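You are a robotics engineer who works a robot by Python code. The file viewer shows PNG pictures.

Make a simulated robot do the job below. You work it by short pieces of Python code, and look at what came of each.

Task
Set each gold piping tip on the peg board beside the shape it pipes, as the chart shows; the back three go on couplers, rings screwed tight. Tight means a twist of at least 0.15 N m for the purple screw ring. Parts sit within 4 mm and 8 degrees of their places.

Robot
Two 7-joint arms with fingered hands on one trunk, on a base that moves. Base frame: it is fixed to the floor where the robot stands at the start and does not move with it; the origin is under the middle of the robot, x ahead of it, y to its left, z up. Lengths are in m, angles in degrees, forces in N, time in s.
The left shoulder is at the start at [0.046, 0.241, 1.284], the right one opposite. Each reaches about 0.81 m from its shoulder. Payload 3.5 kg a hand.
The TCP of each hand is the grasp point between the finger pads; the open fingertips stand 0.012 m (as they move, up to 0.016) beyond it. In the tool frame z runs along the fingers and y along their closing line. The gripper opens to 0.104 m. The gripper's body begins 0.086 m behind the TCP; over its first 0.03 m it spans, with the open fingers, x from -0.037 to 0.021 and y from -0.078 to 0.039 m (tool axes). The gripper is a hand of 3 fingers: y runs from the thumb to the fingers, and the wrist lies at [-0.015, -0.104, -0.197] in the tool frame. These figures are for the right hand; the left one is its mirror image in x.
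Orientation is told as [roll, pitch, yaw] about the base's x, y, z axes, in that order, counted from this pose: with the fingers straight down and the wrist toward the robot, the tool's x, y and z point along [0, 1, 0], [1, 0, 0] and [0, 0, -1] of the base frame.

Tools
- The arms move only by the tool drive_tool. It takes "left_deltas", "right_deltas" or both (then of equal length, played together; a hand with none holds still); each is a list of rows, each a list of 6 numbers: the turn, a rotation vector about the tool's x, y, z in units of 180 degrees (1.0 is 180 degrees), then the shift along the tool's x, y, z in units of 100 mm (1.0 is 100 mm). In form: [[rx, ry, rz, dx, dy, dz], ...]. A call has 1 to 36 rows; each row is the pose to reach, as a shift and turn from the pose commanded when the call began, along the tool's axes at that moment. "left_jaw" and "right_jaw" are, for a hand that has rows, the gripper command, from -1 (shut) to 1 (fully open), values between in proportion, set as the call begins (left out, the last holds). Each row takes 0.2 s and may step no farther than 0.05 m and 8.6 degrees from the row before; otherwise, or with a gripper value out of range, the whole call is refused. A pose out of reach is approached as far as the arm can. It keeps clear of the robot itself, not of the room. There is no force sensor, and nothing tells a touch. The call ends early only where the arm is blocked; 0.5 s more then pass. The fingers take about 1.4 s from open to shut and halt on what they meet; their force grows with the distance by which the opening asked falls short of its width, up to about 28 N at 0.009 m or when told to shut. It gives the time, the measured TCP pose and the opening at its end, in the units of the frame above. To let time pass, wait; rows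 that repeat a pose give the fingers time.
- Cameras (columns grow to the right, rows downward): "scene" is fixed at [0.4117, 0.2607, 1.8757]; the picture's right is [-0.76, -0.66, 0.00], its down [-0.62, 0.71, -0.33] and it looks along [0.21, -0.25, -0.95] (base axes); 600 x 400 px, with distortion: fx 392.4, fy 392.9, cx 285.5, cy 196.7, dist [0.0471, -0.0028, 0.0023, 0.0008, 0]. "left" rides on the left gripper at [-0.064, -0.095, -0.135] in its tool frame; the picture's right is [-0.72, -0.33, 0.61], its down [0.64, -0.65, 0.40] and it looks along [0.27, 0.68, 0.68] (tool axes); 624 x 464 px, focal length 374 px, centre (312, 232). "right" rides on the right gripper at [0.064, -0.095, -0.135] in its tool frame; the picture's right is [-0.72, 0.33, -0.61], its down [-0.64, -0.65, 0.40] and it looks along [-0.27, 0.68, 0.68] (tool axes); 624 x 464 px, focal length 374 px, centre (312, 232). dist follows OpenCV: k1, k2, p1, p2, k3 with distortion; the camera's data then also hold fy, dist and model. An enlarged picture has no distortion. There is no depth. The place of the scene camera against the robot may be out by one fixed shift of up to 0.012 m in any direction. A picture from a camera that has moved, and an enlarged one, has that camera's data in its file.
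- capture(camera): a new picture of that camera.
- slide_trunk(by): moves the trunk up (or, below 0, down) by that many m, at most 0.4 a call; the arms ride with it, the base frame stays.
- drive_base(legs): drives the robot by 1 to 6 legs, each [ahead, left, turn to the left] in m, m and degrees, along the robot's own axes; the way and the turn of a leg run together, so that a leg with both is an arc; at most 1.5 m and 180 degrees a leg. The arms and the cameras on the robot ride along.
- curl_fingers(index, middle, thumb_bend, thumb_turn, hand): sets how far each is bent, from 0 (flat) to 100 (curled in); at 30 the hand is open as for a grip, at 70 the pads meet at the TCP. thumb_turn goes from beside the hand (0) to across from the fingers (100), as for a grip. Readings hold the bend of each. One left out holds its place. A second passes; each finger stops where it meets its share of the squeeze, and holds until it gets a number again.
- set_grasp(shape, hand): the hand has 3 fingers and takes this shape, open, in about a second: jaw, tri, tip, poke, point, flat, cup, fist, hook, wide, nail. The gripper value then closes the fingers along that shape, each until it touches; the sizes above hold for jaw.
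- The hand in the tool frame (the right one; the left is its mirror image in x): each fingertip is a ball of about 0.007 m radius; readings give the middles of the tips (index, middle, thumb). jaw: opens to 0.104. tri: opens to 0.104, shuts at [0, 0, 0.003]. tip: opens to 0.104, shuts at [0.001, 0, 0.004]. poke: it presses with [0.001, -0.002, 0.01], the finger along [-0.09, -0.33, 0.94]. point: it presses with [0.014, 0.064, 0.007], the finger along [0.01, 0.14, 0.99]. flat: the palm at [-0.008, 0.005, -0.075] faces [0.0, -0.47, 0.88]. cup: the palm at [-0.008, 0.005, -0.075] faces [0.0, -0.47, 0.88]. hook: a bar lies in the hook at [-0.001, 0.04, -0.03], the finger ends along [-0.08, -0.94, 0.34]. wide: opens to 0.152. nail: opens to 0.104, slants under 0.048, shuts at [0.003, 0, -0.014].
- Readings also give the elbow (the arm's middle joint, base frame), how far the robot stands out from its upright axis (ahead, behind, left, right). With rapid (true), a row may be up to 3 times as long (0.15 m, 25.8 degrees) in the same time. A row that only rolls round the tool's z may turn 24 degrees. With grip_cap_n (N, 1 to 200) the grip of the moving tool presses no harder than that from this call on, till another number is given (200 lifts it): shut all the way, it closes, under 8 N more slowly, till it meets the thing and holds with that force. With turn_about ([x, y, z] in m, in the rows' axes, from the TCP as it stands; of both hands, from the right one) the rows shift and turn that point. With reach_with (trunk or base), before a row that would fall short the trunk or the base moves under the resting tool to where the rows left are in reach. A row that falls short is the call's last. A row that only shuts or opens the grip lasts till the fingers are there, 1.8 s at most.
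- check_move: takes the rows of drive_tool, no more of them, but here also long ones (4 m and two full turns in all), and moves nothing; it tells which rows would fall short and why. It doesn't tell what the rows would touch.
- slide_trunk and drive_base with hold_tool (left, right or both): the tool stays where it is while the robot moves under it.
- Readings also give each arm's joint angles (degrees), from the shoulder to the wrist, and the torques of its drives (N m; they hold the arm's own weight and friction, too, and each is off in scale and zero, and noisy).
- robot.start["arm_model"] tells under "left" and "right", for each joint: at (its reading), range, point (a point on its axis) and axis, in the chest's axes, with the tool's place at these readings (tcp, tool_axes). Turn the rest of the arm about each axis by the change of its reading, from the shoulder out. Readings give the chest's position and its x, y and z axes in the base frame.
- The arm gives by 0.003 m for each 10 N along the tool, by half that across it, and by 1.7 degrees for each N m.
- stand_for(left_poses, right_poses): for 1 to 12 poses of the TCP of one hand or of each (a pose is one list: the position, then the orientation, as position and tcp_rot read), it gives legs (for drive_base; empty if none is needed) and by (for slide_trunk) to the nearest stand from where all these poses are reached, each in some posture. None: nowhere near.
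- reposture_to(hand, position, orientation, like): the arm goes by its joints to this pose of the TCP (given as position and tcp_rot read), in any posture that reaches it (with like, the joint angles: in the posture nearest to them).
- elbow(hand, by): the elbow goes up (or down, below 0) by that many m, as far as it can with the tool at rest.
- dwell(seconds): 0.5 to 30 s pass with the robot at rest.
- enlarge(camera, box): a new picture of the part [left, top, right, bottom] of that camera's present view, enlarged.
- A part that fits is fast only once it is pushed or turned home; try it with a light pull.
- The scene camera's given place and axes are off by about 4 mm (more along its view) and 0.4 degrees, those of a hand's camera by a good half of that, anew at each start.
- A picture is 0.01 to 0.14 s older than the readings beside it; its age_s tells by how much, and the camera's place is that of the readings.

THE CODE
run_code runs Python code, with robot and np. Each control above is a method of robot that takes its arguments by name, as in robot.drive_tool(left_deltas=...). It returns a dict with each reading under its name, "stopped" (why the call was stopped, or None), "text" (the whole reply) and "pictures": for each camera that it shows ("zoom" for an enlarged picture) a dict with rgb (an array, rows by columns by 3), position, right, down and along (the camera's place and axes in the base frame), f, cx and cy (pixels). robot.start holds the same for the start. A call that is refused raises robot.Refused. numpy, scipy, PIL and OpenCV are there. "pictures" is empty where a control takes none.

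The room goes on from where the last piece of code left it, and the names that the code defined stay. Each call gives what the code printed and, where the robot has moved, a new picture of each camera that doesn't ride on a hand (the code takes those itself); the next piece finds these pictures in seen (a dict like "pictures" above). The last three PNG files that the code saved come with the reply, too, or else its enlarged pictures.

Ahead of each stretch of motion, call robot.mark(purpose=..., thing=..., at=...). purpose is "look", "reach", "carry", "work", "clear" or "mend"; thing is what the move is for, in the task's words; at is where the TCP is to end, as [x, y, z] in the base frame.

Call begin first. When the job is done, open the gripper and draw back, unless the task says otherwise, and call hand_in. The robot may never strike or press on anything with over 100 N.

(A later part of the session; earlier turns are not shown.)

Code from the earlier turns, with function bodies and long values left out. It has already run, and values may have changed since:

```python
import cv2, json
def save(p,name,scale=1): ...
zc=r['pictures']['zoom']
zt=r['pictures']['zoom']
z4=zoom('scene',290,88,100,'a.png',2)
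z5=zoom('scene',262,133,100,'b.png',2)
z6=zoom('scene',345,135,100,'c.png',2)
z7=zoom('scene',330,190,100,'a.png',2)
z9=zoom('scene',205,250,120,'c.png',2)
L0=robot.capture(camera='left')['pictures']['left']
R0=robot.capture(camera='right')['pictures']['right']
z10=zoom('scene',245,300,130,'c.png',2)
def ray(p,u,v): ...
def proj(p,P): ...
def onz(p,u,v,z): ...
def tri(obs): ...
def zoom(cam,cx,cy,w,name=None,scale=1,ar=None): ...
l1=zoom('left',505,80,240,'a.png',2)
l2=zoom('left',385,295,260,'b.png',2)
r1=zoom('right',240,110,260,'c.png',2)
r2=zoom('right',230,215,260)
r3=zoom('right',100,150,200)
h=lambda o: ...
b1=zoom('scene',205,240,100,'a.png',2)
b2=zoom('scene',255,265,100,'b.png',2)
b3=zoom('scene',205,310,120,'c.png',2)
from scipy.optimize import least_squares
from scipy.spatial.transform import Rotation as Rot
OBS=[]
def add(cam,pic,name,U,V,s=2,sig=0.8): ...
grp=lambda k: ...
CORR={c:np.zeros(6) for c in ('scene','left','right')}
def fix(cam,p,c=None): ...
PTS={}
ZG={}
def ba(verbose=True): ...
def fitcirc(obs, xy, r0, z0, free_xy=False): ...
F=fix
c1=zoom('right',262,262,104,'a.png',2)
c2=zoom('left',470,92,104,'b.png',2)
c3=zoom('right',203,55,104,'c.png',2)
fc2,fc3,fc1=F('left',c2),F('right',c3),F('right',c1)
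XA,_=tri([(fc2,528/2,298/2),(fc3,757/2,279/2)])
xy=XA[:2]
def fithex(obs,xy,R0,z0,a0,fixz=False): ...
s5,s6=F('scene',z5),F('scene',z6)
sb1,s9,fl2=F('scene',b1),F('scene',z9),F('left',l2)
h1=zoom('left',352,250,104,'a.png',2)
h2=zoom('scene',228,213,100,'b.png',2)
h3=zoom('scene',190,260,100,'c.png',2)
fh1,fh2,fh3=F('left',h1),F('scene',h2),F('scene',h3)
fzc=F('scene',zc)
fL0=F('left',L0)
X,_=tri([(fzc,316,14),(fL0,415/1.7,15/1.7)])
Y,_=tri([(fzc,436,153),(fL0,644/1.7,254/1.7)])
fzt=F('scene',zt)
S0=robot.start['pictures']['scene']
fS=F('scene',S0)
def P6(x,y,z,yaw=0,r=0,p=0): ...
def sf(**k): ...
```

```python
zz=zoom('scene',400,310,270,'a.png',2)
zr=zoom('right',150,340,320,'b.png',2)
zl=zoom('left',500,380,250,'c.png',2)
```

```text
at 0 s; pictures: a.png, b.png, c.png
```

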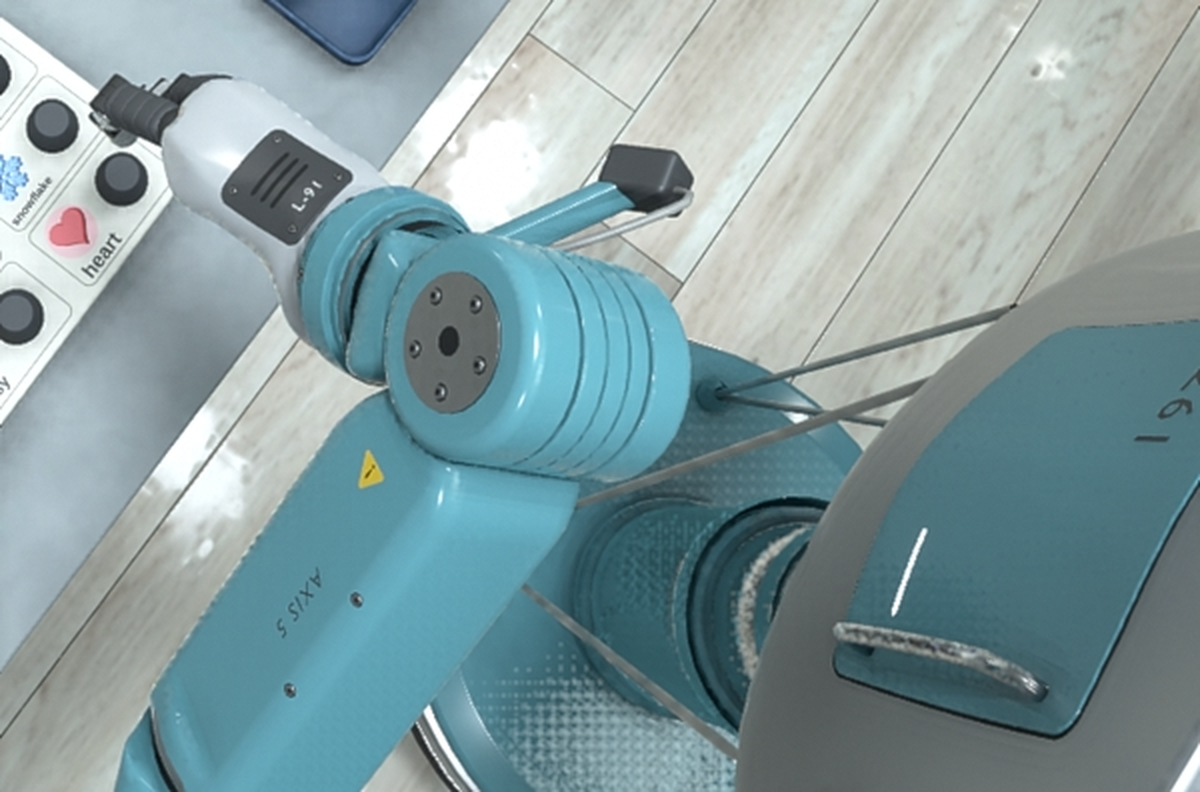

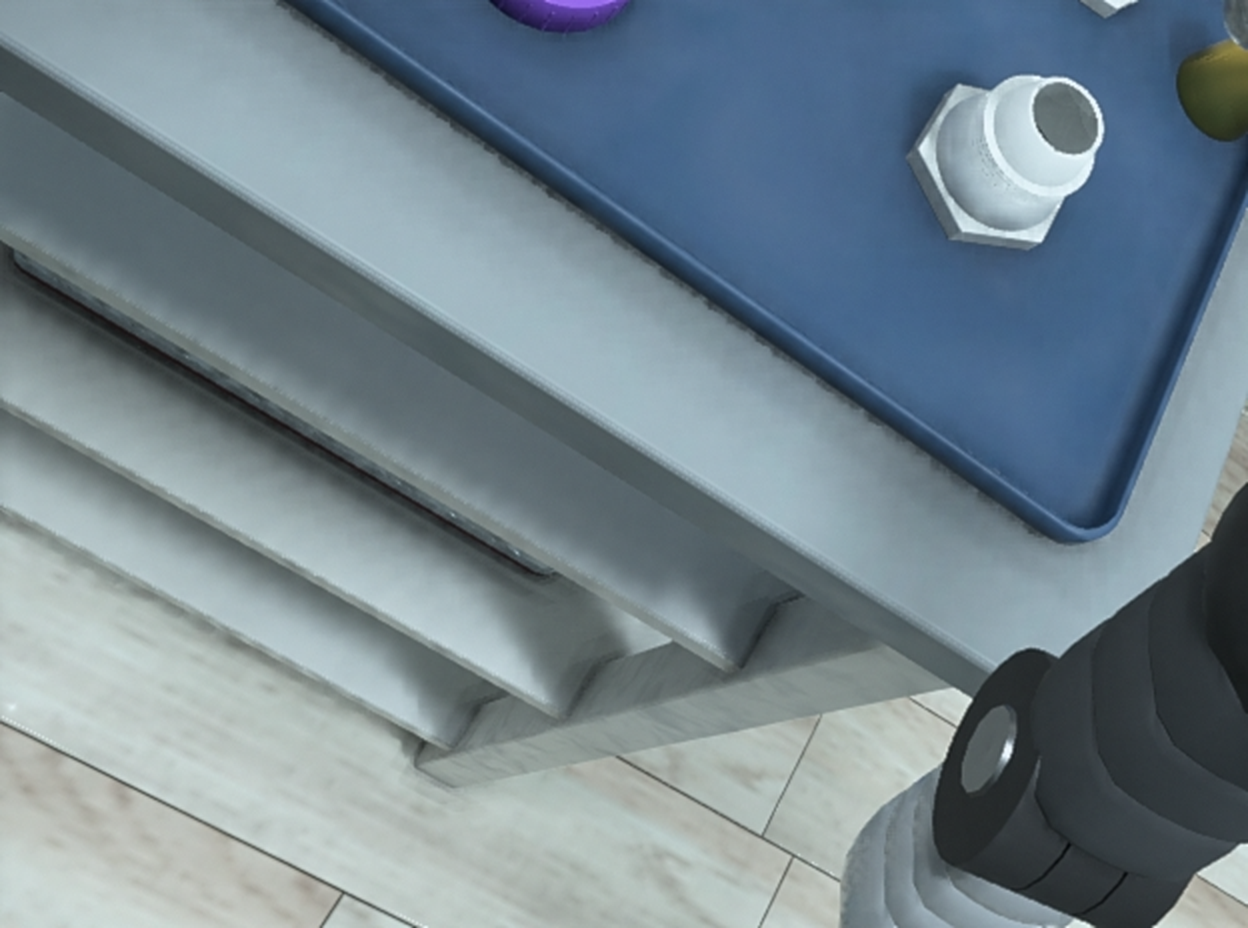

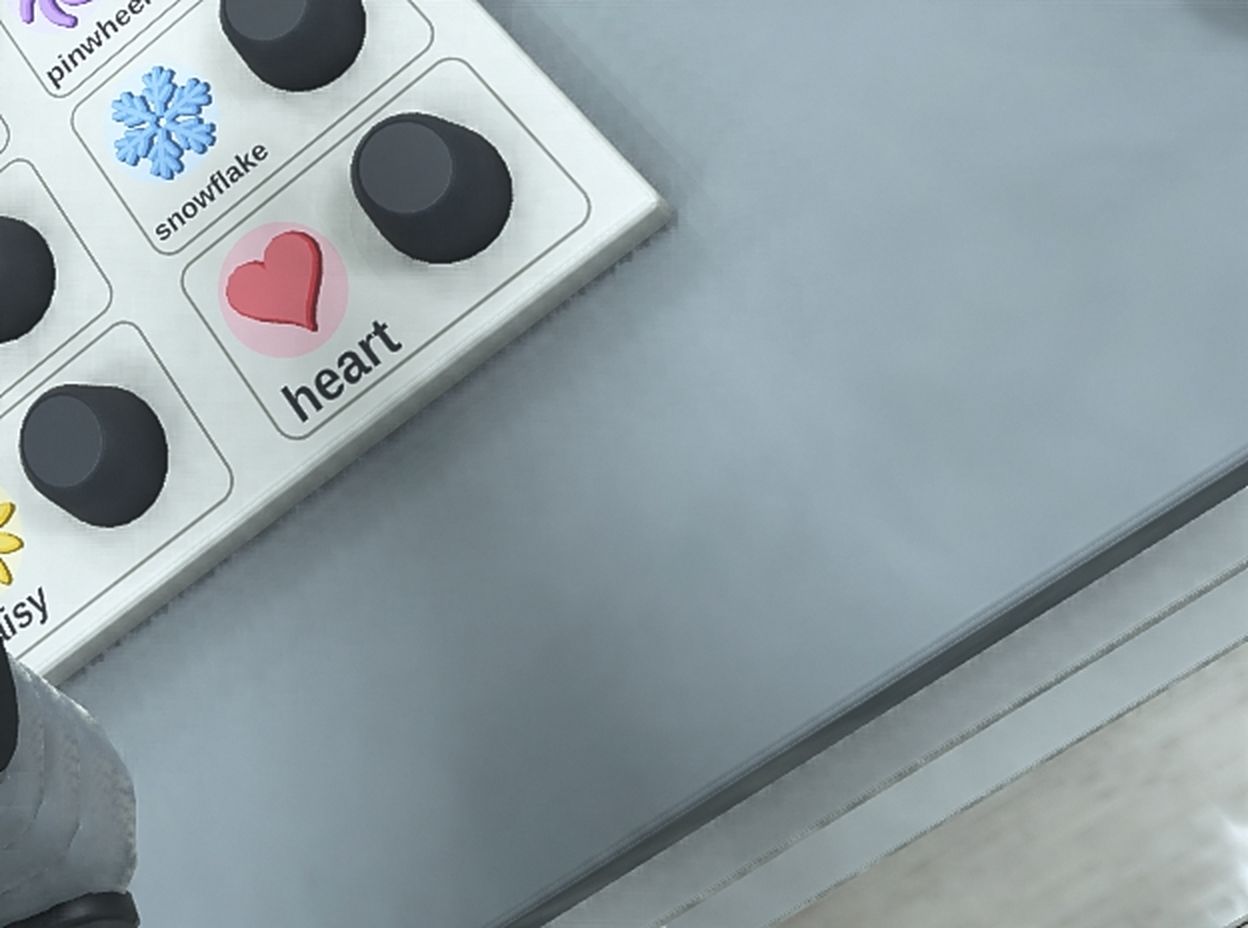

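```python
fzr=F('right',zr)
print('post foot',onz(fzr,415/2,765/2,0),onz(fzr,450/2,787/2,0))
print('edge',onz(fzr,0,45/2,.823),onz(fzr,980/2,655/2,.823))
for uv in [(0,510),(440,750),(0,400),(555,715),(0,220),(735,672)]:
    d=ray(fzr,uv[0]/2,uv[1]/2); print(uv, fzr['position']+d*(0.47-fzr['position'][0])/d[0])
AM=robot.start['arm_model']
R00=np.array([[0,1,0],[1,0,0],[0,0,-1.]]).T
def rpy2R(rpy): return Rot.from_euler('xyz',rpy,degrees=True).as_matrix()@R00
def R2rpy(R): return Rot.from_matrix(R@R00.T).as_euler('xyz',degrees=True)
def fk(hand,q,full=False):
    m=AM[hand]; R=np.eye(3); t=np.zeros(3); ax=[];pt=[]
    for i in range(7):
        a=R@np.array(m['axis'][i]); a/=np.linalg.norm(a); p=R@np.array(m['point'][i])+t; ax.append(a);pt.append(p)
        Ri=Rot.from_rotvec(a*np.radians(q[i]-m['at'][i])).as_matrix()
        R=Ri@R; t=Ri@(t-p)+p
    P=R@np.array(m['tcp'])+t; T=R@np.array(m['tool_axes']).T
    return (P,T,np.array(ax),np.array(pt)) if full else (P,T)
def ik(hand,P,T,q0,marg=4,it=60):
    lo,hi=np.array(AM[hand]['range']).T; lo=lo+marg; hi=hi-marg; q=np.clip(np.array(q0,float),lo,hi)
    for _ in range(it):
        p,t,ax,pt=fk(hand,q,True)
        e=np.r_[P-p,0.2*Rot.from_matrix(T@t.T).as_rotvec()]
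        if np.linalg.norm(e)<3e-4: return q,True
        J=np.r_[np.cross(ax,p-pt).T,0.2*ax.T]; w=np.ones(7)
        for _ in range(3):
            dq=(w[:,None]*J.T)@np.linalg.solve((J*w)@J.T+1e-4*np.eye(6),e)
            bad=((q<=lo+1e-6)&(dq<0))|((q>=hi-1e-6)&(dq>0))
            if not (bad&(w>0)).any(): break
            w[bad]=0
        dq=np.degrees(dq); dq*=min(1,15/max(1e-9,np.abs(dq).max())); q=np.clip(q+dq,lo,hi)
    return q,False
def chest(bx,by,hd,dz):
    Rz=Rot.from_euler('z',hd,degrees=True).as_matrix(); C=np.array(robot.start['chest axes']).T
    return np.array([bx,by,0])+Rz@np.array([0.028,0,1.2852+dz]),Rz@C
def yawrange(stand,X,hand='right'):
    cp,cR=chest(*stand); ok=[]
    seeds=[[50,20,-10,60,0,-60,0],[40,40,-30,70,40,-60,40],[60,20,30,40,-40,-60,-40]]
    q=None
    for yaw in range(-60,200,10):
        P=cR.T@(np.array(X)-cp); T=cR.T@rpy2R([0,0,yaw]); good=False
        for s in ([q] if q is not None else [])+seeds[:2]:
            qq,good=ik(hand,P,T,s,marg=6,it=30)
            if good: q=qq;break
        if good: ok.append(yaw)
    return (ok[0],ok[-1],len(ok)) if ok else None
import time; t0=time.time()
key={'dahlia':(.917,-.361,.855),'snowfl':(.924,-.276,.855),'heart':(.926,-.05,.855),'holly':(.527,-.066,.855),'ringB':(.522,-.18,.835),'coupC':(.56,-.32,.85),'s_tulip':(.733,.328,.87),'s_parcel':(.744,.128,.87),'p_star':(.518,.316,.87),'p_heart':(.53,.116,.87)}
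for st in [(.18,0,30,-.12),(.18,0,45,-.12),(.18,0,60,-.12),(.18,.05,45,-.08)]:
    print(st,{k:yawrange(st,X) for k,X in key.items()},time.time()-t0)
```

```text
post foot [ 0.4643 -0.4132  0.    ] [ 0.4636 -0.4417  0.    ]
edge [ 0.419  -0.1118  0.823 ] [ 0.4322 -0.3945  0.823 ]
(0, 510) [ 0.47   -0.1061 -0.007 ]
(440, 750) [ 0.47   -0.412   0.0562]
(0, 400) [ 0.47   -0.0925  0.2566]
(555, 715) [ 0.47   -0.4103  0.3086]
(0, 220) [ 0.47   -0.0789  0.5184]
(735, 672) [ 0.47   -0.4152  0.5488]
(0.18, 0, 30, -0.12) {'dahlia': (-60, 40, 11), 'snowfl': (-60, 50, 12), 'heart': (-60, 70, 14), 'holly': (120, 190, 8), 'ringB': (100, 190, 10), 'coupC': (30, 190, 17), 's_tulip': (10, 80, 8), 's_parcel': (-40, 150, 20), 'p_star': (0, 160, 17), 'p_heart': (-20, 190, 22)} 9.583327054977417
(0.18, 0, 45, -0.12) {'dahlia': (-60, 50, 12), 'snowfl': (-60, 60, 13), 'heart': (-60, 90, 16), 'holly': (150, 190, 5), 'ringB': (110, 190, 9), 'coupC': (20, 190, 18), 's_tulip': (-30, 120, 16), 's_parcel': (-60, 190, 26), 'p_star': (-10, 190, 21), 'p_heart': (110, 190, 9)} 17.887593269348145
(0.18, 0, 60, -0.12) {'dahlia': (-60, 40, 11), 'snowfl': (-60, 60, 13), 'heart': (-60, 110, 18), 'holly': None, 'ringB': (80, 180, 11), 'coupC': (40, 190, 16), 's_tulip': (-60, 160, 23), 's_parcel': (-60, 190, 26), 'p_star': (-20, 190, 22), 'p_heart': (140, 190, 6)} 25.471909761428833
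(0.18, 0.05, 45, -0.08) {'dahlia': (-60, 20, 9), 'snowfl': (-60, 50, 12), 'heart': (-60, 90, 16), 'holly': (120, 190, 8), 'ringB': (50, 190, 15), 'coupC': (-20, 190, 22), 's_tulip': (-50, 140, 20), 's_parcel': (-60, 190, 26), 'p_star': (10, 190, 19), 'p_heart': (-20, 190, 10)} 32.70499300956726
at 0 s; pictures: none, as the robot has not moved
```

```python
def rotv(a,th):
    a=np.asarray(a,float);K=np.array([[0,-a[2],a[1]],[a[2],0,-a[0]],[-a[1],a[0],0]]);th=np.asarray(th)[...,None,None]
    return np.eye(3)+np.sin(th)*K+(1-np.cos(th))*(K@K)
def sub1(a,u,v):
    up=u-(u@a)[...,None]*a; vp=v-(v@a)[...,None]*a
    return np.arctan2(np.cross(up,vp)@a,(up*vp).sum(-1))
def dec3(R,a1,a2,a3):
    v=R@a3; c=a1@a2; n=np.cross(a1,a2)
    al=(v@a1-c*(a3@a2))/(1-c*c); be=((a3@a2)-c*(v@a1))/(1-c*c)
    g2=np.maximum(0,(1-al**2-be**2-2*al*be*c)/(n@n)); out=[]
    e=np.cross(a3,a2); e/=np.linalg.norm(e)
    for s in (1,-1):
        z=al[:,None]*a1+be[:,None]*a2+s*np.sqrt(g2)[:,None]*n
        t2=sub1(a2,np.broadcast_to(a3,z.shape),z); t1=sub1(a1,z,v)
        R3=np.swapaxes(rotv(a1,t1)@rotv(a2,t2),1,2)@R
        out.append(np.stack([t1,t2,sub1(a3,np.broadcast_to(e,z.shape),R3@e)],1))
    return out
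class Arm:
    def __init__(s,hand):
        m=AM[hand]; s.a=np.array(m['axis']); s.a/=np.linalg.norm(s.a,axis=1)[:,None]; s.p=np.array(m['point']); s.at=np.array(m['at']); s.lo,s.hi=np.array(m['range']).T
        s.S=s.p[1]; s.W=s.p[5]; U,_,Vt=np.linalg.svd(np.array(m['tool_axes']).T); s.T0=U@Vt; s.w=s.T0.T@(s.W-np.array(m['tcp']))
        s.q4=np.linspace(14,144,261); s.R4=rotv(s.a[3],np.radians(s.q4-s.at[3])); s.W4=s.R4@(s.W-s.p[3])+s.p[3]-s.S; s.d=np.linalg.norm(s.W4,axis=1)
    def sols(s,P,T,n=48):
        W=P+T@s.w-s.S; d=np.linalg.norm(W)
        if d>s.d.max() or d<s.d.min(): return None
        i=np.argmin(abs(s.d-d)); u=s.W4[i]/s.d[i]; v=W/d; k=np.cross(u,v)
        R0=rotv(k/np.linalg.norm(k),np.arctan2(np.linalg.norm(k),u@v))
        Rs=rotv(v,np.linspace(-np.pi,np.pi,n,endpoint=False))@R0
        Rw=np.swapaxes(Rs@s.R4[i],1,2)@(T@s.T0.T); E=Rs@(s.p[3]-s.S)+s.S; Q=[]
        for A in dec3(Rs,*s.a[:3]):
            for B in dec3(Rw,*s.a[4:]):
                Q.append(np.c_[np.degrees(A),np.full(n,s.q4[i]-s.at[3]),np.degrees(B)]+s.at)
        Q=(np.concatenate(Q)+180)%360-180; E=np.tile(E,(4,1))
        mg=np.minimum(Q-s.lo,s.hi-Q); mg[:,3]=np.minimum(mg[:,3],Q[:,3]-15)
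        return Q,E,mg.min(1)
AR=Arm('right'); AL=Arm('left'); print(AR.w,AR.d.max(),AR.d.min())
def margin(cp,cR,X,yaw,arm=AR,ret=False):
    s=arm.sols(cR.T@(np.array(X)-cp),cR.T@rpy2R([0,0,yaw]))
    if s is None: return -99
    Q,E,m=s; sg=1 if arm is AR else -1
    m=np.where((Q[:,5]<0)&(sg*E[:,1]<-0.17)&(E[:,2]<0.08),m,-50)
    i=m.argmax()
    return (m[i],Q[i],cp+cR@E[i]) if ret else m[i]
def yr(st,X,mm=8):
    cp,cR=chest(*st); ok=[y for y in range(-60,190,10) if min(margin(cp,cR,X,y),margin(cp,cR,np.array(X)+[0,0,.075],y))>mm]
    return (f"{ok[0]}..{ok[-1]}"+('' if len(ok)==(ok[-1]-ok[0])//10+1 else '*')) if ok else '-'
key['tulip']=(.655,-.384,.855)
print(list(key))
for hd in (30,40,50,60):
  for by in (-.06,0,.06):
    for dz in (-.06,0,.04):
        st=(.18,by,hd,dz); print(st,*[yr(st,X).rjust(9) for X in key.values()])
```

```text
[-0.0151 -0.1044 -0.1973] 0.582657994618693 0.234895183243624
['dahlia', 'snowfl', 'heart', 'holly', 'ringB', 'coupC', 's_tulip', 's_parcel', 'p_star', 'p_heart', 'tulip']
(0.18, -0.06, 30, -0.06)   -60..40   -60..50   -30..60 -60..180*  130..180   70..180         -  -50..120   60..110  -30..180    0..180
(0.18, -0.06, 30, 0)   -60..30   -60..40   -20..40 -60..180*  100..180   50..180         -  -40..110    70..90  -30..180  -60..180
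(0.18, -0.06, 30, 0.04)   -60..20   -50..30    10..20 -60..180* -60..180*   30..180         -  -30..100         -  -30..180  -60..180
(0.18, 0, 30, -0.06)   -60..30   -60..40   -50..60  130..180  110..180   40..180    30..70  -60..140   30..150 -20..180*  -60..180
(0.18, 0, 30, 0)   -60..10   -60..30   -40..50 -60..180*   90..180   20..180         -  -60..120   30..140  -20..180  -60..180
(0.18, 0, 30, 0.04)    -50..0   -50..20   -20..30 -60..180*   60..180    0..180         -  -60..110   30..130  -20..180  -60..180
(0.18, 0.06, 30, -0.06)   -60..10   -60..30   -60..60  130..180   90..180   10..180  -10..100  -60..160    0..180  100..180  -60..180
(0.18, 0.06, 30, 0)  -50..-10   -60..20   -50..50  110..180   60..180  -10..180     0..90  -60..140    0..170 -10..180*  -60..180
(0.18, 0.06, 30, 0.04)         -    -50..0   -40..30   90..180   40..180  -60..180    10..70  -60..130    0..160 -20..180* -60..180*
(0.18, -0.06, 40, -0.06)   -60..50   -60..60   -60..70  140..180  150..180   60..180    30..70  -60..140   20..150  -10..180    0..180
(0.18, -0.06, 40, 0)   -60..40   -60..50   -50..60 -60..180*  110..180   40..180         -  -60..130   30..140  -20..180  -60..180
(0.18, -0.06, 40, 0.04)   -60..30   -60..40   -30..50 -60..180*   90..180   30..180         -  -50..120   40..130  -20..180  -60..180
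(0.18, 0, 40, -0.06)   -60..30   -60..50   -60..80  150..180  130..180   30..180  -10..100  -60..170  -10..180   0..180*  -60..180
(0.18, 0, 40, 0)   -60..20   -60..40   -60..60  130..180   90..180   20..180     0..90  -60..150    0..170   0..180*  -60..180
(0.18, 0, 40, 0.04)   -60..10   -60..30   -50..50 -60..180*   60..180    0..180    10..80  -60..140    0..160  -10..180  -60..180
(0.18, 0.06, 40, -0.06)   -60..20   -60..40   -60..70  160..180   90..180    0..180  -40..120  -60..180  -30..180 -60..180*  -60..180
(0.18, 0.06, 40, 0)    -60..0   -60..30   -60..60  120..180   60..180  -20..180  -30..110  -60..180  -30..180 -60..180*  -60..180
(0.18, 0.06, 40, 0.04)  -50..-20   -60..10   -60..50  100..180   30..180  -60..180  -20..100  -60..160  -30..180 -60..180*  -60..180
(0.18, -0.06, 50, -0.06)   -60..50   -60..70   -60..90  170..180         -   50..180    0..100  -60..180  -10..180 -60..180*  -10..180
(0.18, -0.06, 50, 0)   -60..40   -60..60   -60..80  140..180  120..180   30..180    10..90  -60..160    0..160   0..180*  -60..180
(0.18, -0.06, 50, 0.04)   -60..30   -60..50   -60..70 -60..180*   90..180   10..180    20..70  -60..140    0..150    0..180  -60..180
(0.18, 0, 50, -0.06)   -60..30   -60..60   -60..90         -  140..150   20..180  -30..120  -60..180  -40..180 -60..180*  -60..180
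(0.18, 0, 50, 0)   -60..20   -60..40   -60..80  150..180   80..180    0..180  -20..110  -60..180  -30..180 -60..180*  -60..180
(0.18, 0, 50, 0.04)   -60..10   -60..30   -60..70  120..180   50..180  -20..180  -10..100  -60..170  -30..180 -60..180*  -60..180
(0.18, 0.06, 50, -0.06)   -60..10   -60..40   -60..80         -   70..180  -10..180  -60..150  -60..180  -20..180 -60..180*  -60..180
(0.18, 0.06, 50, 0)    -60..0   -60..30   -60..70  130..180   50..180  -40..180  -50..130  -60..180  -20..180 -60..180* -60..180*
(0.18, 0.06, 50, 0.04)  -60..-20   -60..20   -60..60  100..180   20..180  -60..180  -40..120  -60..180  -20..180 -60..180* -60..180*
(0.18, -0.06, 60, -0.06)   -60..50   -60..70  -60..100         -         -   50..180  -30..120  -60..180  -40..180 -60..180*  -20..180
(0.18, -0.06, 60, 0)   -60..40   -60..60   -60..90  160..180  110..180   50..180  -20..110  -60..180  -40..180 -60..180*  -60..180
(0.18, -0.06, 60, 0.04)   -60..30   -60..50   -60..80  130..180   70..180   0..180*  -10..100  -60..180  -30..180 -60..180*  -60..180
(0.18, 0, 60, -0.06)   -60..30   -60..50  -60..100         -  100..150    0..180  -60..150  -50..180  -20..180 -60..180* -60..180*
(0.18, 0, 60, 0)   -60..20   -60..40   -60..80         -   60..180  -20..180  -50..130  -50..180  -20..180 -60..180* -60..180*
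(0.18, 0, 60, 0.04)    -60..0   -60..30   -60..70  120..180  30..180*  -50..180  -40..120  -60..180  -20..180 -60..180*  -60..180
(0.18, 0.06, 60, -0.06)   -60..10   -60..30   -60..90         -   60..180 -30..180*  -60..170 -50..180*   0..180*  180..180 -60..180*
(0.18, 0.06, 60, 0)  -60..-10   -60..20   -60..80  130..170   50..180 -60..180*  -60..160  -50..180    0..180  150..180 -60..180*
(0.18, 0.06, 60, 0.04)  -60..-30   -60..10   -60..70   80..180  30..180*  -60..180  -60..150  -60..180  -10..180 -60..180* -60..180*
at 0 s; pictures: none, as the robot has not moved
```

```python
for uv in [(150,785),(330,785)]: print('baseboard',onz(fL0,uv[0]/1.7,uv[1]/1.7,0.0),onz(fL0,uv[0]/1.7,uv[1]/1.7-8,0.08))
print('hexB scene',fithex([(s6,[(514,245),(568,335),(688,340),(747,254)],2)],PTS['coup:coupB'][:2],.03,.833,0,True))
print('hexC scene',fithex([(s6,[(906,411),(896,514),(992,581),(1103,545)],2)],PTS['coup:coupC'][:2],.03,.833,0,True))
tray={n.split(':')[1]:PTS[n][:2].copy() for n in PTS if n.split(':')[0] in('tip','coup','ring')}
def clear(name,yaw,present,op):
    T=rpy2R([0,0,yaw]); c=tray[name]; best=(9,None)
    for fx,sg in ((0.0025,-1),(0.0085,1),(-0.0085,1)):
        for ex in (0,0.008):
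            f=c+T[:2,0]*fx+T[:2,1]*sg*(op/2+.007+ex)
            for k in present:
                if k==name: continue
                R=.024 if k.startswith('coup') else (0.0 if k.startswith('ring') else (.0165 if ex==0 else .013))
                d=np.linalg.norm(f-tray[k])-R-.009
                if d<best[0]: best=(d,k)
    return best
st=(.17,-.01,50,0); cp,cR=chest(*st)
for k in tray:
    z=.836 if k.startswith('ring') else .855; op=.06 if k[:4] in('ring','coup') else .046
    print(k.ljust(9),' '.join((f"{min(99,clear(k,y,tray,op)[0]*1000):3.0f}" if min(margin(cp,cR,[*tray[k],z],y),margin(cp,cR,[*tray[k],z+.08],y))>6 else '  .') for y in range(-30,170,10)))
print(' '*9,' '.join(f"{y:3d}" for y in range(-30,170,10)))
for n in PTS:
    if n.startswith('peg'): print(n,yr(st,[*PTS[n][:2],.868]))
```

```text
baseboard [ 1.4427  2.533  -0.    ] [1.4202 2.3841 0.08  ]
baseboard [1.027  1.5977 0.    ] [1.0151 1.4957 0.08  ]
hexB scene {'R': np.float64(0.0294), 'z': np.float64(4.755), 'ang': np.float64(37.9), 'xy': array([ 0.6705, -0.3113]), 'rms': np.float64(0.33)}
hexC scene {'R': np.float64(0.0294), 'z': np.float64(-6.554), 'ang': np.float64(1.7), 'xy': array([ 0.5607, -0.3216]), 'rms': np.float64(0.28)}
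coupA      26  20  13   8   5   6  11  14  17  23  23  21  23  26  32  34  28  22  16  10
coupB      38  41  36  33  32  34  33  27  20  14   9   7   8  13  19  25  31  36  38  34
coupC       .   .   .  32  32  32  34  38  37  38  38  38  41  45  51  55  50  47  46  41
ringA       .   .   .   .   .   .   .   .  31  37  43  50  49  42  36  31  28  28  30  28
ringB       .   .   .   .   .   .   .   .   .   .   .  47  47  47  48  45  39  34  32  32
ringC      15   9   3   1   3   1   2   7   9  10   9  10  14  20  25  26   .   .   .   .
bell       28  27  28  27  27  30  34  38  42  41   .   .   .   .   .   .   .   .   .   .
dahlia     34  30  28  28  30  34   .   .   .   .   .   .   .   .   .   .   .   .   .   .
daisy       4   1  -2  -1  -1  -2   0   5   9  14  19  21  15  10   5   2   .   .   .   .
fern        9   5   4   5   4   4   6  11  15  20  26  28  24  21  21   .   .   .   .   .
fir         8   4   1   1   2   0   1   5   9  15  19  18  20  23  28  33  31  25  18  12
heart      19  13   8   5   5   7  11  17  21  26  32   .   .   .   .   .   .   .   .   .
holly       .   .   .   .   .   .   .   .   .   .   .   .   .   .   .   .  73  68  65  63
lily        .   .   .   .  12  13  16  20  19  17  18  18  17  19  23  28  32  30  25  19
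parcel     16  21  26  32  37  35  30  25  20  15   9   4   0   .   .   .   .   .   .   .
pinwheel    .   .   .   .   .   .  43  40  36  34  34  36  39  40  36  34  33  34  36  40
rose       15  10   4   0  -1   1   5  10   9   5   0  -2   .   .   .   .   .   .   .   .
snowflake  13  11  12  15  19  25  30  35   .   .   .   .   .   .   .   .   .   .   .   .
snowman    11  12  11  11  15  16  11   6   4   5   5   4   .   .   .   .   .   .   .   .
star        2   3   1   3   7  12  17  22  19  17  17  18  17  18  20  19  13   8   4   2
tulip      35  41  38  33  27  21  15   9   5   2   2   3   2   3   7  11  17  24  29  35
          -30 -20 -10   0  10  20  30  40  50  60  70  80  90 100 110 120 130 140 150 160
peg:bell -40..180
peg:daisy -10..180
peg:fern -60..170
peg:fir -40..170
peg:heart -60..180*
peg:holly -30..130
peg:lily -40..150
peg:pinwheel -30..180
peg:rose -30..180
peg:snowflake -10..180*
peg:snowman -50..180
peg:star -40..180
at 0 s; pictures: none, as the robot has not moved
```

```python
th=np.radians(50); d=np.array([.172,-.01]); c,s=np.cos(-th/2),np.sin(-th/2)
v=np.array([[c,-s],[s,c]])@d*(th/2)/np.sin(th/2); print(v)
robot.mark(purpose='reach',thing='coupler',at=[0.63,0.10,1.08])
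r=robot.drive_base(legs=[[float(v[0]),float(v[1]),50.0]]); print(r['text']); LAST=r
R1=robot.capture(camera='right')['pictures']['right']; save(R1,'a.png',2)
```

```text
[ 0.1566 -0.0844]
t: 2.8
left_position: [0.36, 0.4232, 1.1341]
left_tcp_rot: [0.0, 0.0, 51.0]
left_opening: 0.1035
left_shape: jaw
left_bend: [30.0, 30.0, 30.0, 97.0]
left_fingertips: [[-0.0063, 0.0582, 0.0032], [0.0108, 0.0586, 0.0047], [-0.0001, -0.0593, 0.0028]]
left_joint angles: [64.8, 27.8, -46.6, 124.1, 40.3, -115.2, 61.3]
left_joint torques: [12.57, -0.62, 4.07, 1.49, -0.48, 0.36, 0.01]
left_elbow: [0.0748, 0.4483, 1.166]
right_position: [0.6315, 0.1049, 1.08]
right_tcp_rot: [0.0, 0.1, 51.1]
right_opening: 0.1036
right_shape: jaw
right_bend: [30.0, 30.0, 30.0, 97.0]
right_fingertips: [[0.0064, 0.0573, 0.0031], [-0.0121, 0.0592, 0.005], [0.0, -0.0595, 0.0017]]
right_joint angles: [23.0, 54.5, -8.3, 143.8, 47.4, -101.5, 46.1]
right_joint torques: [6.27, 6.05, 3.78, 1.39, -0.34, 0.56, 0.06]
right_elbow: [0.6294, -0.2109, 1.1261]
trunk travel left (down, up): [-0.38, 0.374]
robot x, y, heading: [0.1747, -0.0087, 50.9]
stands out: [0.531, 0.24, 0.435, 0.56]
chest position: [0.1883, 0.0099, 1.2857]
chest axes: [[0.6273, 0.7754, -0.0724], [-0.7774, 0.629, 0.0002], [0.0456, 0.0561, 0.9974]]
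at 3 s; pictures: scene, a.png
```

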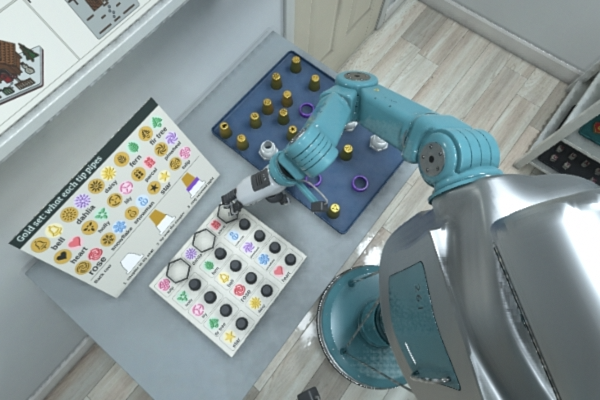

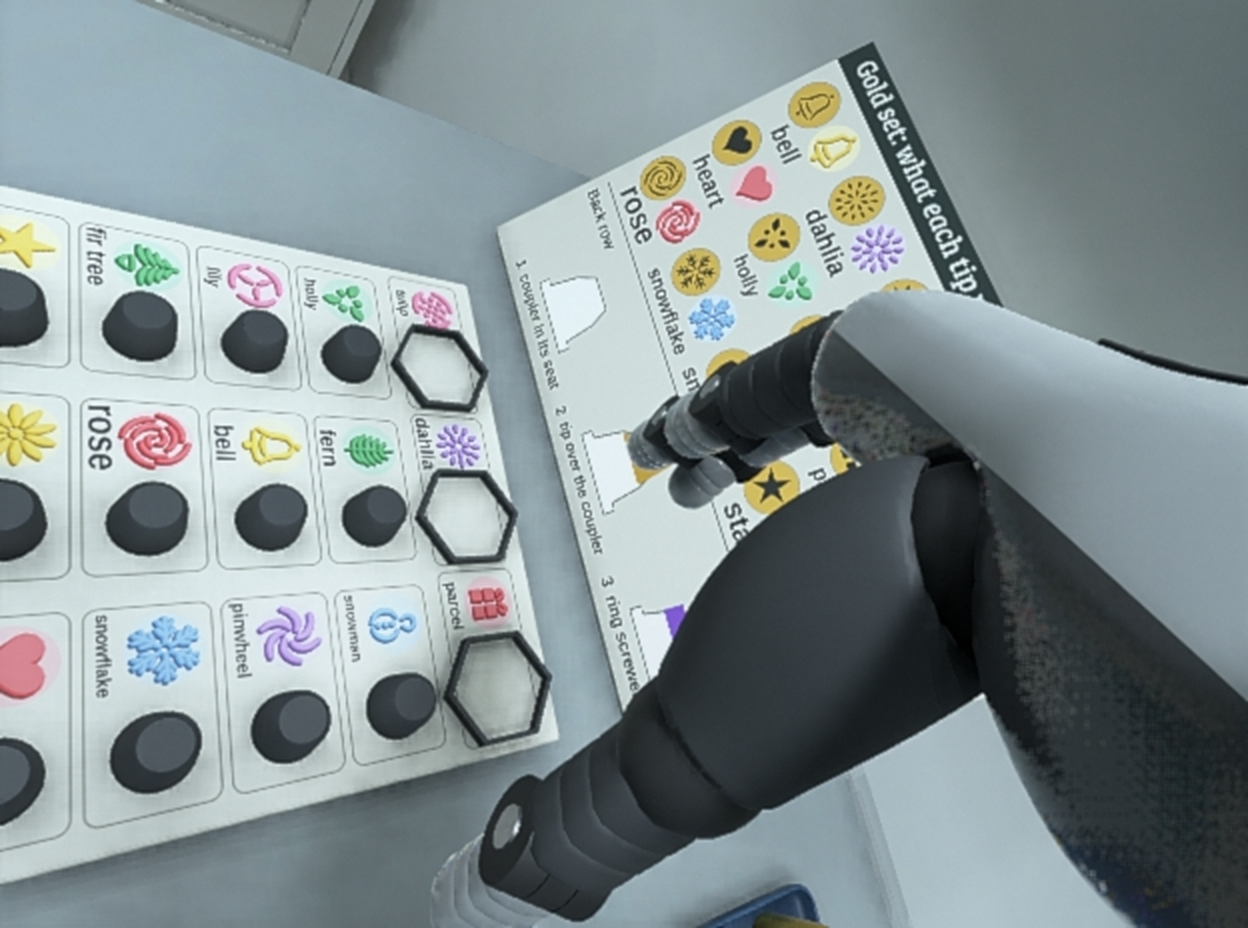

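```python
def gray(p):
    if 'g' not in p: p['g']=cv2.cvtColor(np.ascontiguousarray(p['rgb']),cv2.COLOR_RGB2GRAY).astype(np.float32)
    return p['g']
def ortho(cam,p,C,half,res=0.0002,color=False):
    n=int(round(half/res)); g=np.arange(-n,n+1)*res
    X=np.stack([C[0]-g[:,None]+0*g[None,:],C[1]-g[None,:]+0*g[:,None],np.full((2*n+1,2*n+1),C[2])],-1)
    uv=proj(fix(cam,p),X.reshape(-1,3)).reshape(2*n+1,2*n+1,2).astype(np.float32)-.5
    H,W=p['rgb'].shape[:2]; ok=(uv[...,0]>0)&(uv[...,0]<W-1)&(uv[...,1]>0)&(uv[...,1]<H-1)
    return cv2.remap(np.ascontiguousarray(p['rgb']) if color else gray(p),uv[...,0],uv[...,1],cv2.INTER_CUBIC),ok
def match(cam,p,name,half,search=.005,res=.0002):
    rc,rp,ru,rv=REF[name]; P=onz(fix(rc,rp),ru,rv,PTS[name][2])
    t,ok=ortho(rc,rp,P,half,res)
    if ok.mean()<.98: return None
    im,ok=ortho(cam,p,P,half+search,res); k=int(round(search/res))
    if not ok[k:-k,k:-k].all(): return None
    f=lambda a:cv2.GaussianBlur(a,(0,0),1.5)-cv2.GaussianBlur(a,(0,0),8)
    M=cv2.matchTemplate(f(im),f(t),cv2.TM_CCOEFF_NORMED); i,j=np.unravel_index(M.argmax(),M.shape)
    if min(i,j)==0 or max(i,j)>=M.shape[0]-1: return None
    sp=lambda a,b,c:0.5*(a-c)/(a-2*b+c)
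    di=i+sp(*M[i-1:i+2,j])-k; dj=j+sp(*M[i,j-1:j+2])-k
    Q=P+[-di*res,-dj*res,0]; return proj(fix(cam,p),Q),M.max(),Q-P
REF={}
scz=[b1,b2,b3,h2,h3,z9,z10,z4,z5,z6,z7]
# board icon points + labels, defined in the scene enlargements
e1=PTS['peg:snowman']-PTS['peg:heart']; e1/=np.linalg.norm(e1); e2=np.array([-e1[1],e1[0],0])
newp={}
for k in ['holly','lily','fir','star','rose']: newp['icon:'+k]=np.r_[(PTS['peg:'+k]+e2*.042)[:2],ZG['icon']]
newp['icon:tulip']=PTS['icon:dahlia']+e2*.1
PTS.update(newp)
def bestpic(P,half):
    b=None
    for p in scz:
        uv=proj(fix('scene',p),P); mg=min(uv[0],600-uv[0],uv[1],396-uv[1])/p['f']-half
        sc=min(mg,.004)*1000+p['f']/1000
        if b is None or sc>b[0]: b=(sc,p,uv)
    return b[1:]
OBS[:]=[o for o in OBS if not o[4].startswith('icon')]
for n in PTS:
    if n.startswith('icon'):
        p,uv=bestpic(PTS[n],.012); REF[n]=('scene',p,*uv); OBS.append(('scene',p,*uv,n,.4))
    if n.startswith('tip'):
        o=[o for o in OBS if o[4]==n and o[0]=='scene'][0]; REF[n]=o[:4]
def automatch(cam,pics,groups=('icon','tip'),thr=.7,only=None,verbose=True,search=.005):
    out=[]
    for n in REF:
        g=n.split(':')[0]
        if g not in groups or (only is not None and n not in only): continue
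        for p in pics:
            m=match(cam,p,n,.0105 if g=='icon' else .007,search)
            if m is not None and m[1]>thr:
                OBS[:]=[o for o in OBS if not(o[1] is p and o[4]==n)]
                OBS.append((cam,p,*m[0],n,.5)); out.append(f"{n}:{m[1]:.2f}({m[2][0]*1e3:.1f},{m[2][1]*1e3:.1f})")
    if verbose: print(cam,' '.join(out))
ra=zoom('right',130,190,260,'a.png',2); rb=zoom('right',150,300,260,'b.png',2)
automatch('left',[l2,h1,l1]); automatch('right',[r1,r2,r3]); automatch('right',[ra,rb],('icon',))
```

```text
left icon:bell:0.97(0.4,-0.0) icon:dahlia:0.97(0.5,-0.1) icon:fern:0.95(0.5,-0.0) icon:heart:0.94(0.1,-0.0) icon:parcel:0.94(0.2,-0.1) icon:parcel:0.94(0.1,-0.1) icon:pinwheel:0.97(0.0,-0.0) icon:pinwheel:0.98(-0.0,-0.1) icon:snowflake:0.97(0.0,-0.0) icon:snowman:0.97(0.2,-0.0) icon:snowman:0.97(0.2,-0.1) tip:daisy:0.97(0.1,0.1) tip:fern:0.95(0.7,0.1) tip:fir:0.95(0.4,0.3) tip:heart:0.87(0.7,0.1) tip:lily:0.95(0.2,0.2) tip:parcel:0.95(0.4,0.1) tip:star:0.95(0.2,0.2) icon:rose:0.97(0.3,0.0)
right tip:bell:0.88(1.0,-0.4) tip:bell:0.88(1.0,-0.4) tip:dahlia:0.84(1.2,-0.3) tip:daisy:0.96(0.8,0.0) tip:fir:0.95(0.6,0.0) tip:holly:0.98(0.3,-0.3) tip:lily:0.95(0.6,-0.2) tip:parcel:0.90(0.8,0.2) tip:pinwheel:0.98(0.6,-0.4) tip:pinwheel:0.98(0.6,-0.4) tip:rose:0.86(1.0,0.1) tip:snowflake:0.76(1.1,-0.1) tip:snowman:0.91(0.9,-0.1) tip:star:0.91(0.6,-0.1)
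right icon:bell:0.98(1.1,-4.8) icon:bell:0.98(1.0,-4.8) icon:dahlia:0.98(0.7,-4.9) icon:dahlia:0.99(0.6,-4.9) icon:fern:0.97(1.0,-4.9) icon:fern:0.97(1.0,-4.9) icon:parcel:0.95(0.6,-4.5) icon:pinwheel:0.97(0.9,-4.4) icon:snowflake:0.97(1.1,-4.4) icon:snowman:0.98(0.9,-4.4) icon:holly:0.98(0.8,-5.2) icon:lily:0.97(1.1,-5.1) icon:fir:0.97(1.3,-5.1) icon:rose:0.97(1.3,-4.8) icon:rose:0.97(1.3,-4.8)
at 3 s; pictures: a.png, b.png
```

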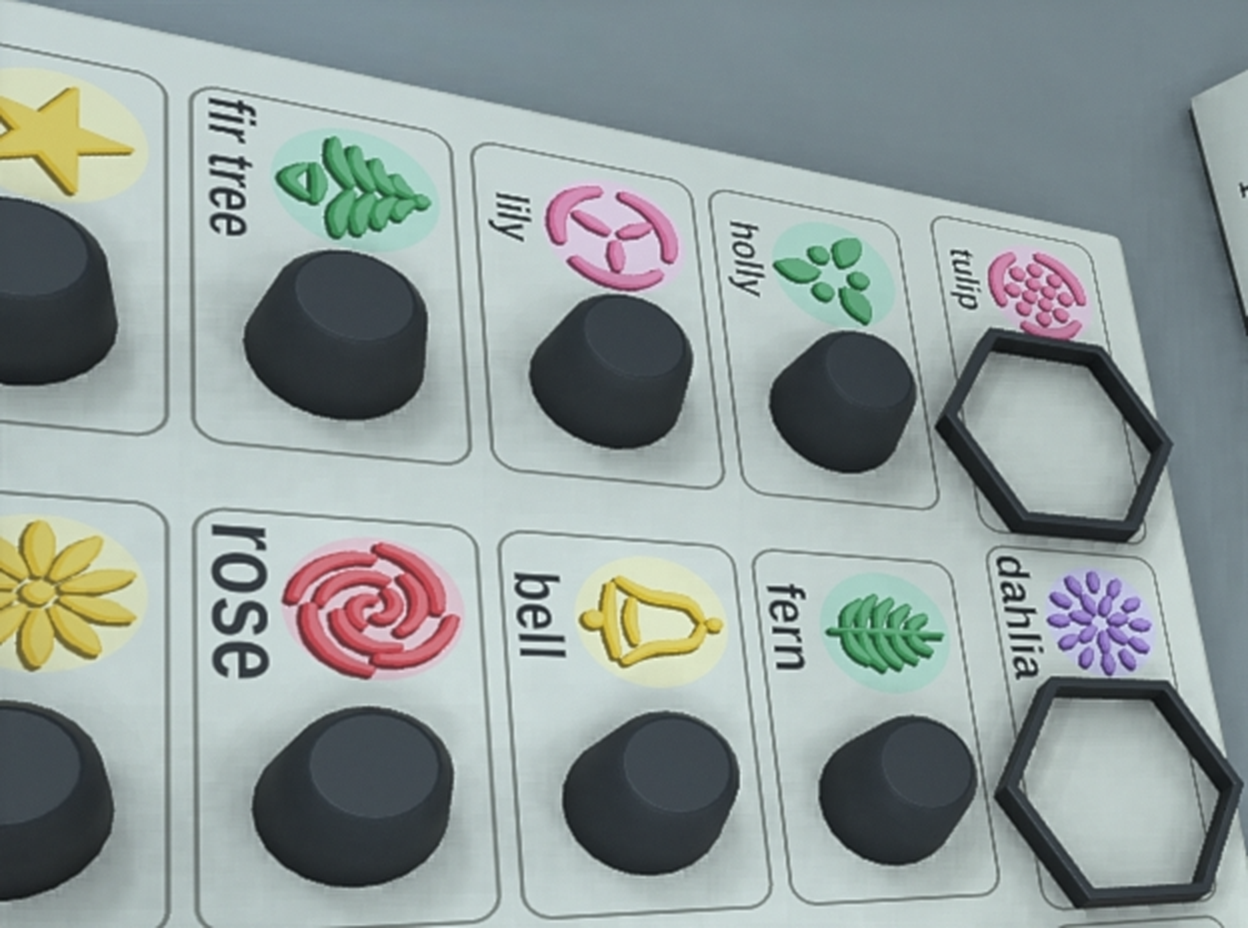

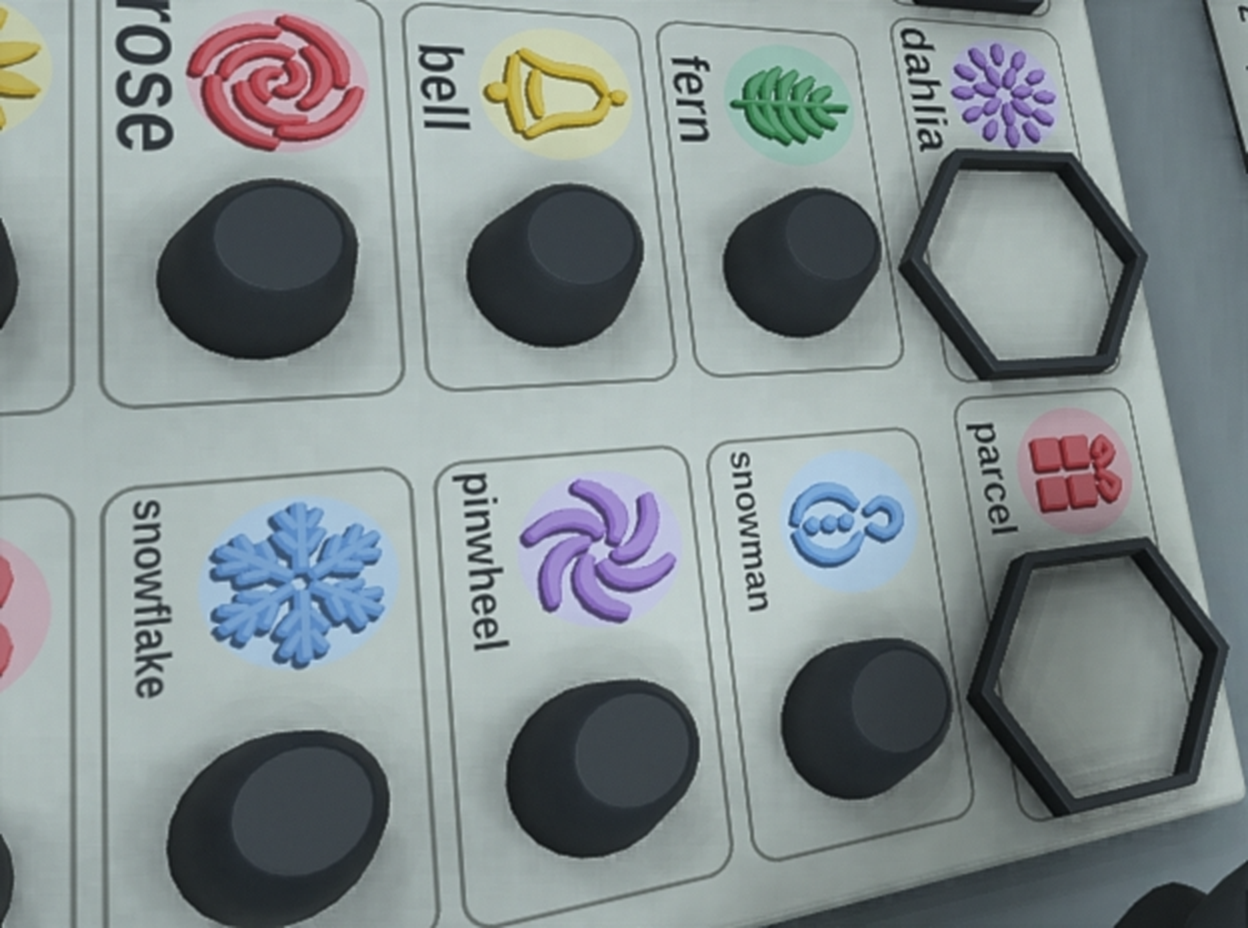

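```python
from scipy.sparse import lil_matrix
PRE={tuple(np.round(L0['position'],4)),tuple(np.round(R0['position'],4))}
skey=lambda p:tuple(np.round(p['position'],4))
ST={}; BASE=np.zeros(3)
def axes(p):
    if 'A' not in p:
        U,_,Vt=np.linalg.svd(np.stack([p['right'],p['down'],p['along']],1)); p['A']=U@Vt
    return p['A']
def campose(cam,pos,A,c,s=None,b=None):
    B=A@Rot.from_rotvec(c[:3]).as_matrix(); q=pos+A@c[3:]
    if s is not None: B=Rot.from_rotvec(s[:3]).as_matrix()@B; q=q+s[3:]
    if b is not None: Rz=rotv([0,0,1.],b[2]); B=Rz@B; q=Rz@q+[b[0],b[1],0]
    return q,B
def fix(cam,p,c=None,st=True):
    k=skey(p); q,B=campose(cam,p['position'],axes(p),CORR[cam],ST.get(k) if cam!='scene' and st else None,BASE if k in PRE else None)
    o={x:p[x] for x in ('f','cx','cy','rgb')}; o['position']=q; o['right'],o['down'],o['along']=B.T; return o
F=fix
def ba(verbose=True):
    global BASE
    names=sorted({o[4] for o in OBS}); gs=sorted({n.split(':')[0] for n in names}); idx={n:i for i,n in enumerate(names)}
    keys=[];info=[]
    for o in OBS:
        k=skey(o[1])
        if k not in keys: keys.append(k); info.append((o[0],o[1]['position'],axes(o[1])))
    for n in names:
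        if n not in PTS:
            o=[o for o in OBS if o[4]==n][0]; PTS[n]=onz(fix(o[0],o[1]),o[2],o[3],ZG.get(n.split(':')[0],0.848))
    ng,nk=len(gs),len(keys); a0=21;a1=a0+ng;a2=a1+6*nk
    x0=np.r_[CORR['scene'],CORR['left'],CORR['right'],BASE,[ZG.get(g,.848) for g in gs],np.concatenate([ST.get(k,np.zeros(6)) for k in keys]),np.concatenate([PTS[n][:2] for n in names])]
    oi=np.array([keys.index(skey(o[1])) for o in OBS]); pi=np.array([idx[o[4]] for o in OBS]); gi=np.array([gs.index(n.split(':')[0]) for n in names])
    uv=np.array([[o[2]-o[1]['cx'],o[3]-o[1]['cy']] for o in OBS]); ff=np.array([o[1]['f'] for o in OBS]); sg=np.array([max(o[5],o[1]['f']*.0003) for o in OBS])
    cs={'scene':slice(0,6),'left':slice(6,12),'right':slice(12,18)}
    pr=np.r_[[np.radians(.3)]*3,[.008]*3,([np.radians(.2)]*3+[.0017]*3)*2,.002,.002,np.radians(.15)]
    ps=np.tile([np.radians(.08)]*3+[.0005]*3,nk)
    def res(x):
        Q=np.zeros((nk,3));B=np.zeros((nk,3,3))
        for i,(cam,pos,A) in enumerate(info): Q[i],B[i]=campose(cam,pos,A,x[cs[cam]],x[a1+6*i:a1+6*i+6] if cam!='scene' else None,x[18:21] if keys[i] in PRE else None)
        P=np.c_[x[a2:].reshape(-1,2),x[a0:a1][gi]]
        d=np.einsum('ni,nij->nj',P[pi]-Q[oi],B[oi])
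        return np.r_[((d[:,:2]/d[:,2:]*ff[:,None]-uv)/sg[:,None]).ravel(),x[:21]/pr,x[a1:a2]/ps]
    s=least_squares(res,x0,x_scale=1e-3,loss='soft_l1',f_scale=2,max_nfev=25); x=s.x
    for c in cs: CORR[c]=x[cs[c]].copy()
    BASE=x[18:21].copy(); ZG.update(zip(gs,map(float,x[a0:a1])))
    for i,k in enumerate(keys): ST[k]=x[a1+6*i:a1+6*i+6].copy()
    for n,i in idx.items(): PTS[n]=np.r_[x[a2+2*i:a2+2*i+2],ZG[n.split(':')[0]]]
    if verbose:
        r=res(x)[:2*len(OBS)].reshape(-1,2); sd=np.sqrt(np.diag(np.linalg.inv(s.jac.T@s.jac)))
        print('rms',np.sqrt((r**2).mean()).round(2),'base',BASE[:2]*1e3,np.degrees(BASE[2]).round(3))
        for c in cs: print(c,np.degrees(CORR[c][:3]).round(2),(CORR[c][3:]*1000).round(1))
        print({k:round(v,4) for k,v in ZG.items()},'sd z',sd[a0].round(4),'sd xy',sd[a2:a2+2],'sd cam',sd[15:18])
        print('stations',[(np.degrees(ST[k][:3]).round(2).tolist(),(ST[k][3:]*1e3).round(1).tolist()) for k in keys[-3:]])
        for o,e in zip(OBS,r):
            if np.abs(e).max()>3.5: print(o[0],o[4],e)
# seat corners (outer top), index by direction
SEAT={'parcel':np.array([.7443,.1279]),'dahlia':np.array([.738,.228]),'tulip':np.array([.7324,.3283])}
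def addseat(cam,p,k,pts):
    for U,V in pts:
        q=onz(fix(cam,p),U/2,V/2,.848)[:2]-SEAT[k]; i=int(np.round((np.degrees(np.arctan2(q[1],q[0]))-3.3)/60))%6
        add(cam,p,f'seat:{k}{i}',U,V,sig=1.3)
addseat('left',h1,'dahlia',[(364,240),(471,396),(366,636),(158,689),(65,522),(170,310)])
addseat('scene',h3,'dahlia',[(788,20),(902,112),(874,251),(734,306),(619,214),(649,75)])
addseat('scene',h2,'parcel',[(625,244),(737,330),(711,464),(576,516),(464,429),(491,295)])
addseat('scene',h3,'tulip',[(487,368),(605,464),(572,611),(426,669),(310,574),(343,428)])
for k,(U,V) in {'fir':(358,296),'lily':(634,336),'holly':(869,369),'rose':(374,765),'bell':(677,763),'fern':(927,762)}.items(): add('right',ra,'peg:'+k,U,V)
for k,(U,V) in {'snowflake':(303,811),'pinwheel':(632,750),'snowman':(898,699),'rose':(278,237)}.items(): add('right',rb,'peg:'+k,U,V)
automatch('right',[ra,rb],('icon',),search=.008,verbose=False)
t0=time.time(); ba(); print(time.time()-t0)
for n in PTS:
    if n[:3] in('peg','tip','cou','rin'): print(n,PTS[n])
for k in SEAT: print(k,np.mean([PTS[f'seat:{k}{i}'] for i in range(6)],0))
```

```text
rms 0.45 base [ 0.7782 -1.49  ] -0.035
scene [0.06 0.   0.12] [-5.6 -8.3  1.5]
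left [ 0.07  0.12 -0.03] [ 0.1  0.2 -1.7]
right [-0.16  0.01 -0.09] [-0.4 -1.6  2.1]
{'coup': 0.8752, 'icon': 0.8393, 'peg': 0.8617, 'ring': 0.8403, 'tip': 0.8707, 'seat': 0.8478} sd z 0.003 sd xy [0.0032 0.0025] sd cam [0.0014 0.0015 0.0016]
stations [([-0.02, 0.05, -0.0], [0.2, -0.1, -0.1]), ([-0.0, -0.0, -0.0], [-0.0, 0.0, -0.0]), ([0.02, -0.02, -0.0], [-0.1, 0.1, 0.0])]
0.6035223007202148
coup:coupA [ 0.7872 -0.0877  0.8752]
coup:coupB [ 0.6702 -0.3129  0.8752]
coup:coupC [ 0.5607 -0.3225  0.8752]
peg:bell [0.629  0.219  0.8617]
peg:daisy [0.5252 0.2129 0.8617]
peg:fern [0.681  0.222  0.8617]
peg:fir [0.5718 0.3158 0.8617]
peg:heart [0.5312 0.1129 0.8617]
peg:holly [0.6756 0.3221 0.8617]
peg:lily [0.6235 0.3188 0.8617]
peg:pinwheel [0.6348 0.1187 0.8617]
peg:rose [0.5771 0.2159 0.8617]
peg:snowflake [0.583  0.1157 0.8617]
peg:snowman [0.6866 0.1218 0.8617]
peg:star [0.5194 0.3127 0.8617]
ring:ringA [ 0.6313 -0.105   0.8403]
ring:ringB [ 0.5227 -0.1814  0.8403]
ring:ringC [ 0.7896 -0.266   0.8403]
tip:bell [ 0.8295 -0.3499  0.8707]
tip:dahlia [ 0.9162 -0.3629  0.8707]
tip:daisy [ 0.8255 -0.1986  0.8707]
tip:fern [ 0.8611 -0.0559  0.8707]
tip:fir [ 0.7159 -0.0983  0.8707]
tip:heart [ 0.9255 -0.0522  0.8707]
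tip:holly [ 0.528  -0.0678  0.8707]
tip:lily [ 0.6955 -0.174   0.8707]
tip:parcel [ 0.8806 -0.1337  0.8707]
tip:pinwheel [ 0.6092 -0.2296  0.8707]
tip:rose [ 0.8838 -0.1929  0.8707]
tip:snowflake [ 0.9232 -0.2776  0.8707]
tip:snowman [ 0.8569 -0.2519  0.8707]
tip:star [ 0.7685 -0.1738  0.8707]
tip:tulip [ 0.6547 -0.385   0.8707]
parcel [0.7446 0.125  0.8478]
dahlia [0.7388 0.2247 0.8478]
tulip [0.733  0.3247 0.8478]
at 3 s; pictures: none, as the robot has not moved
```

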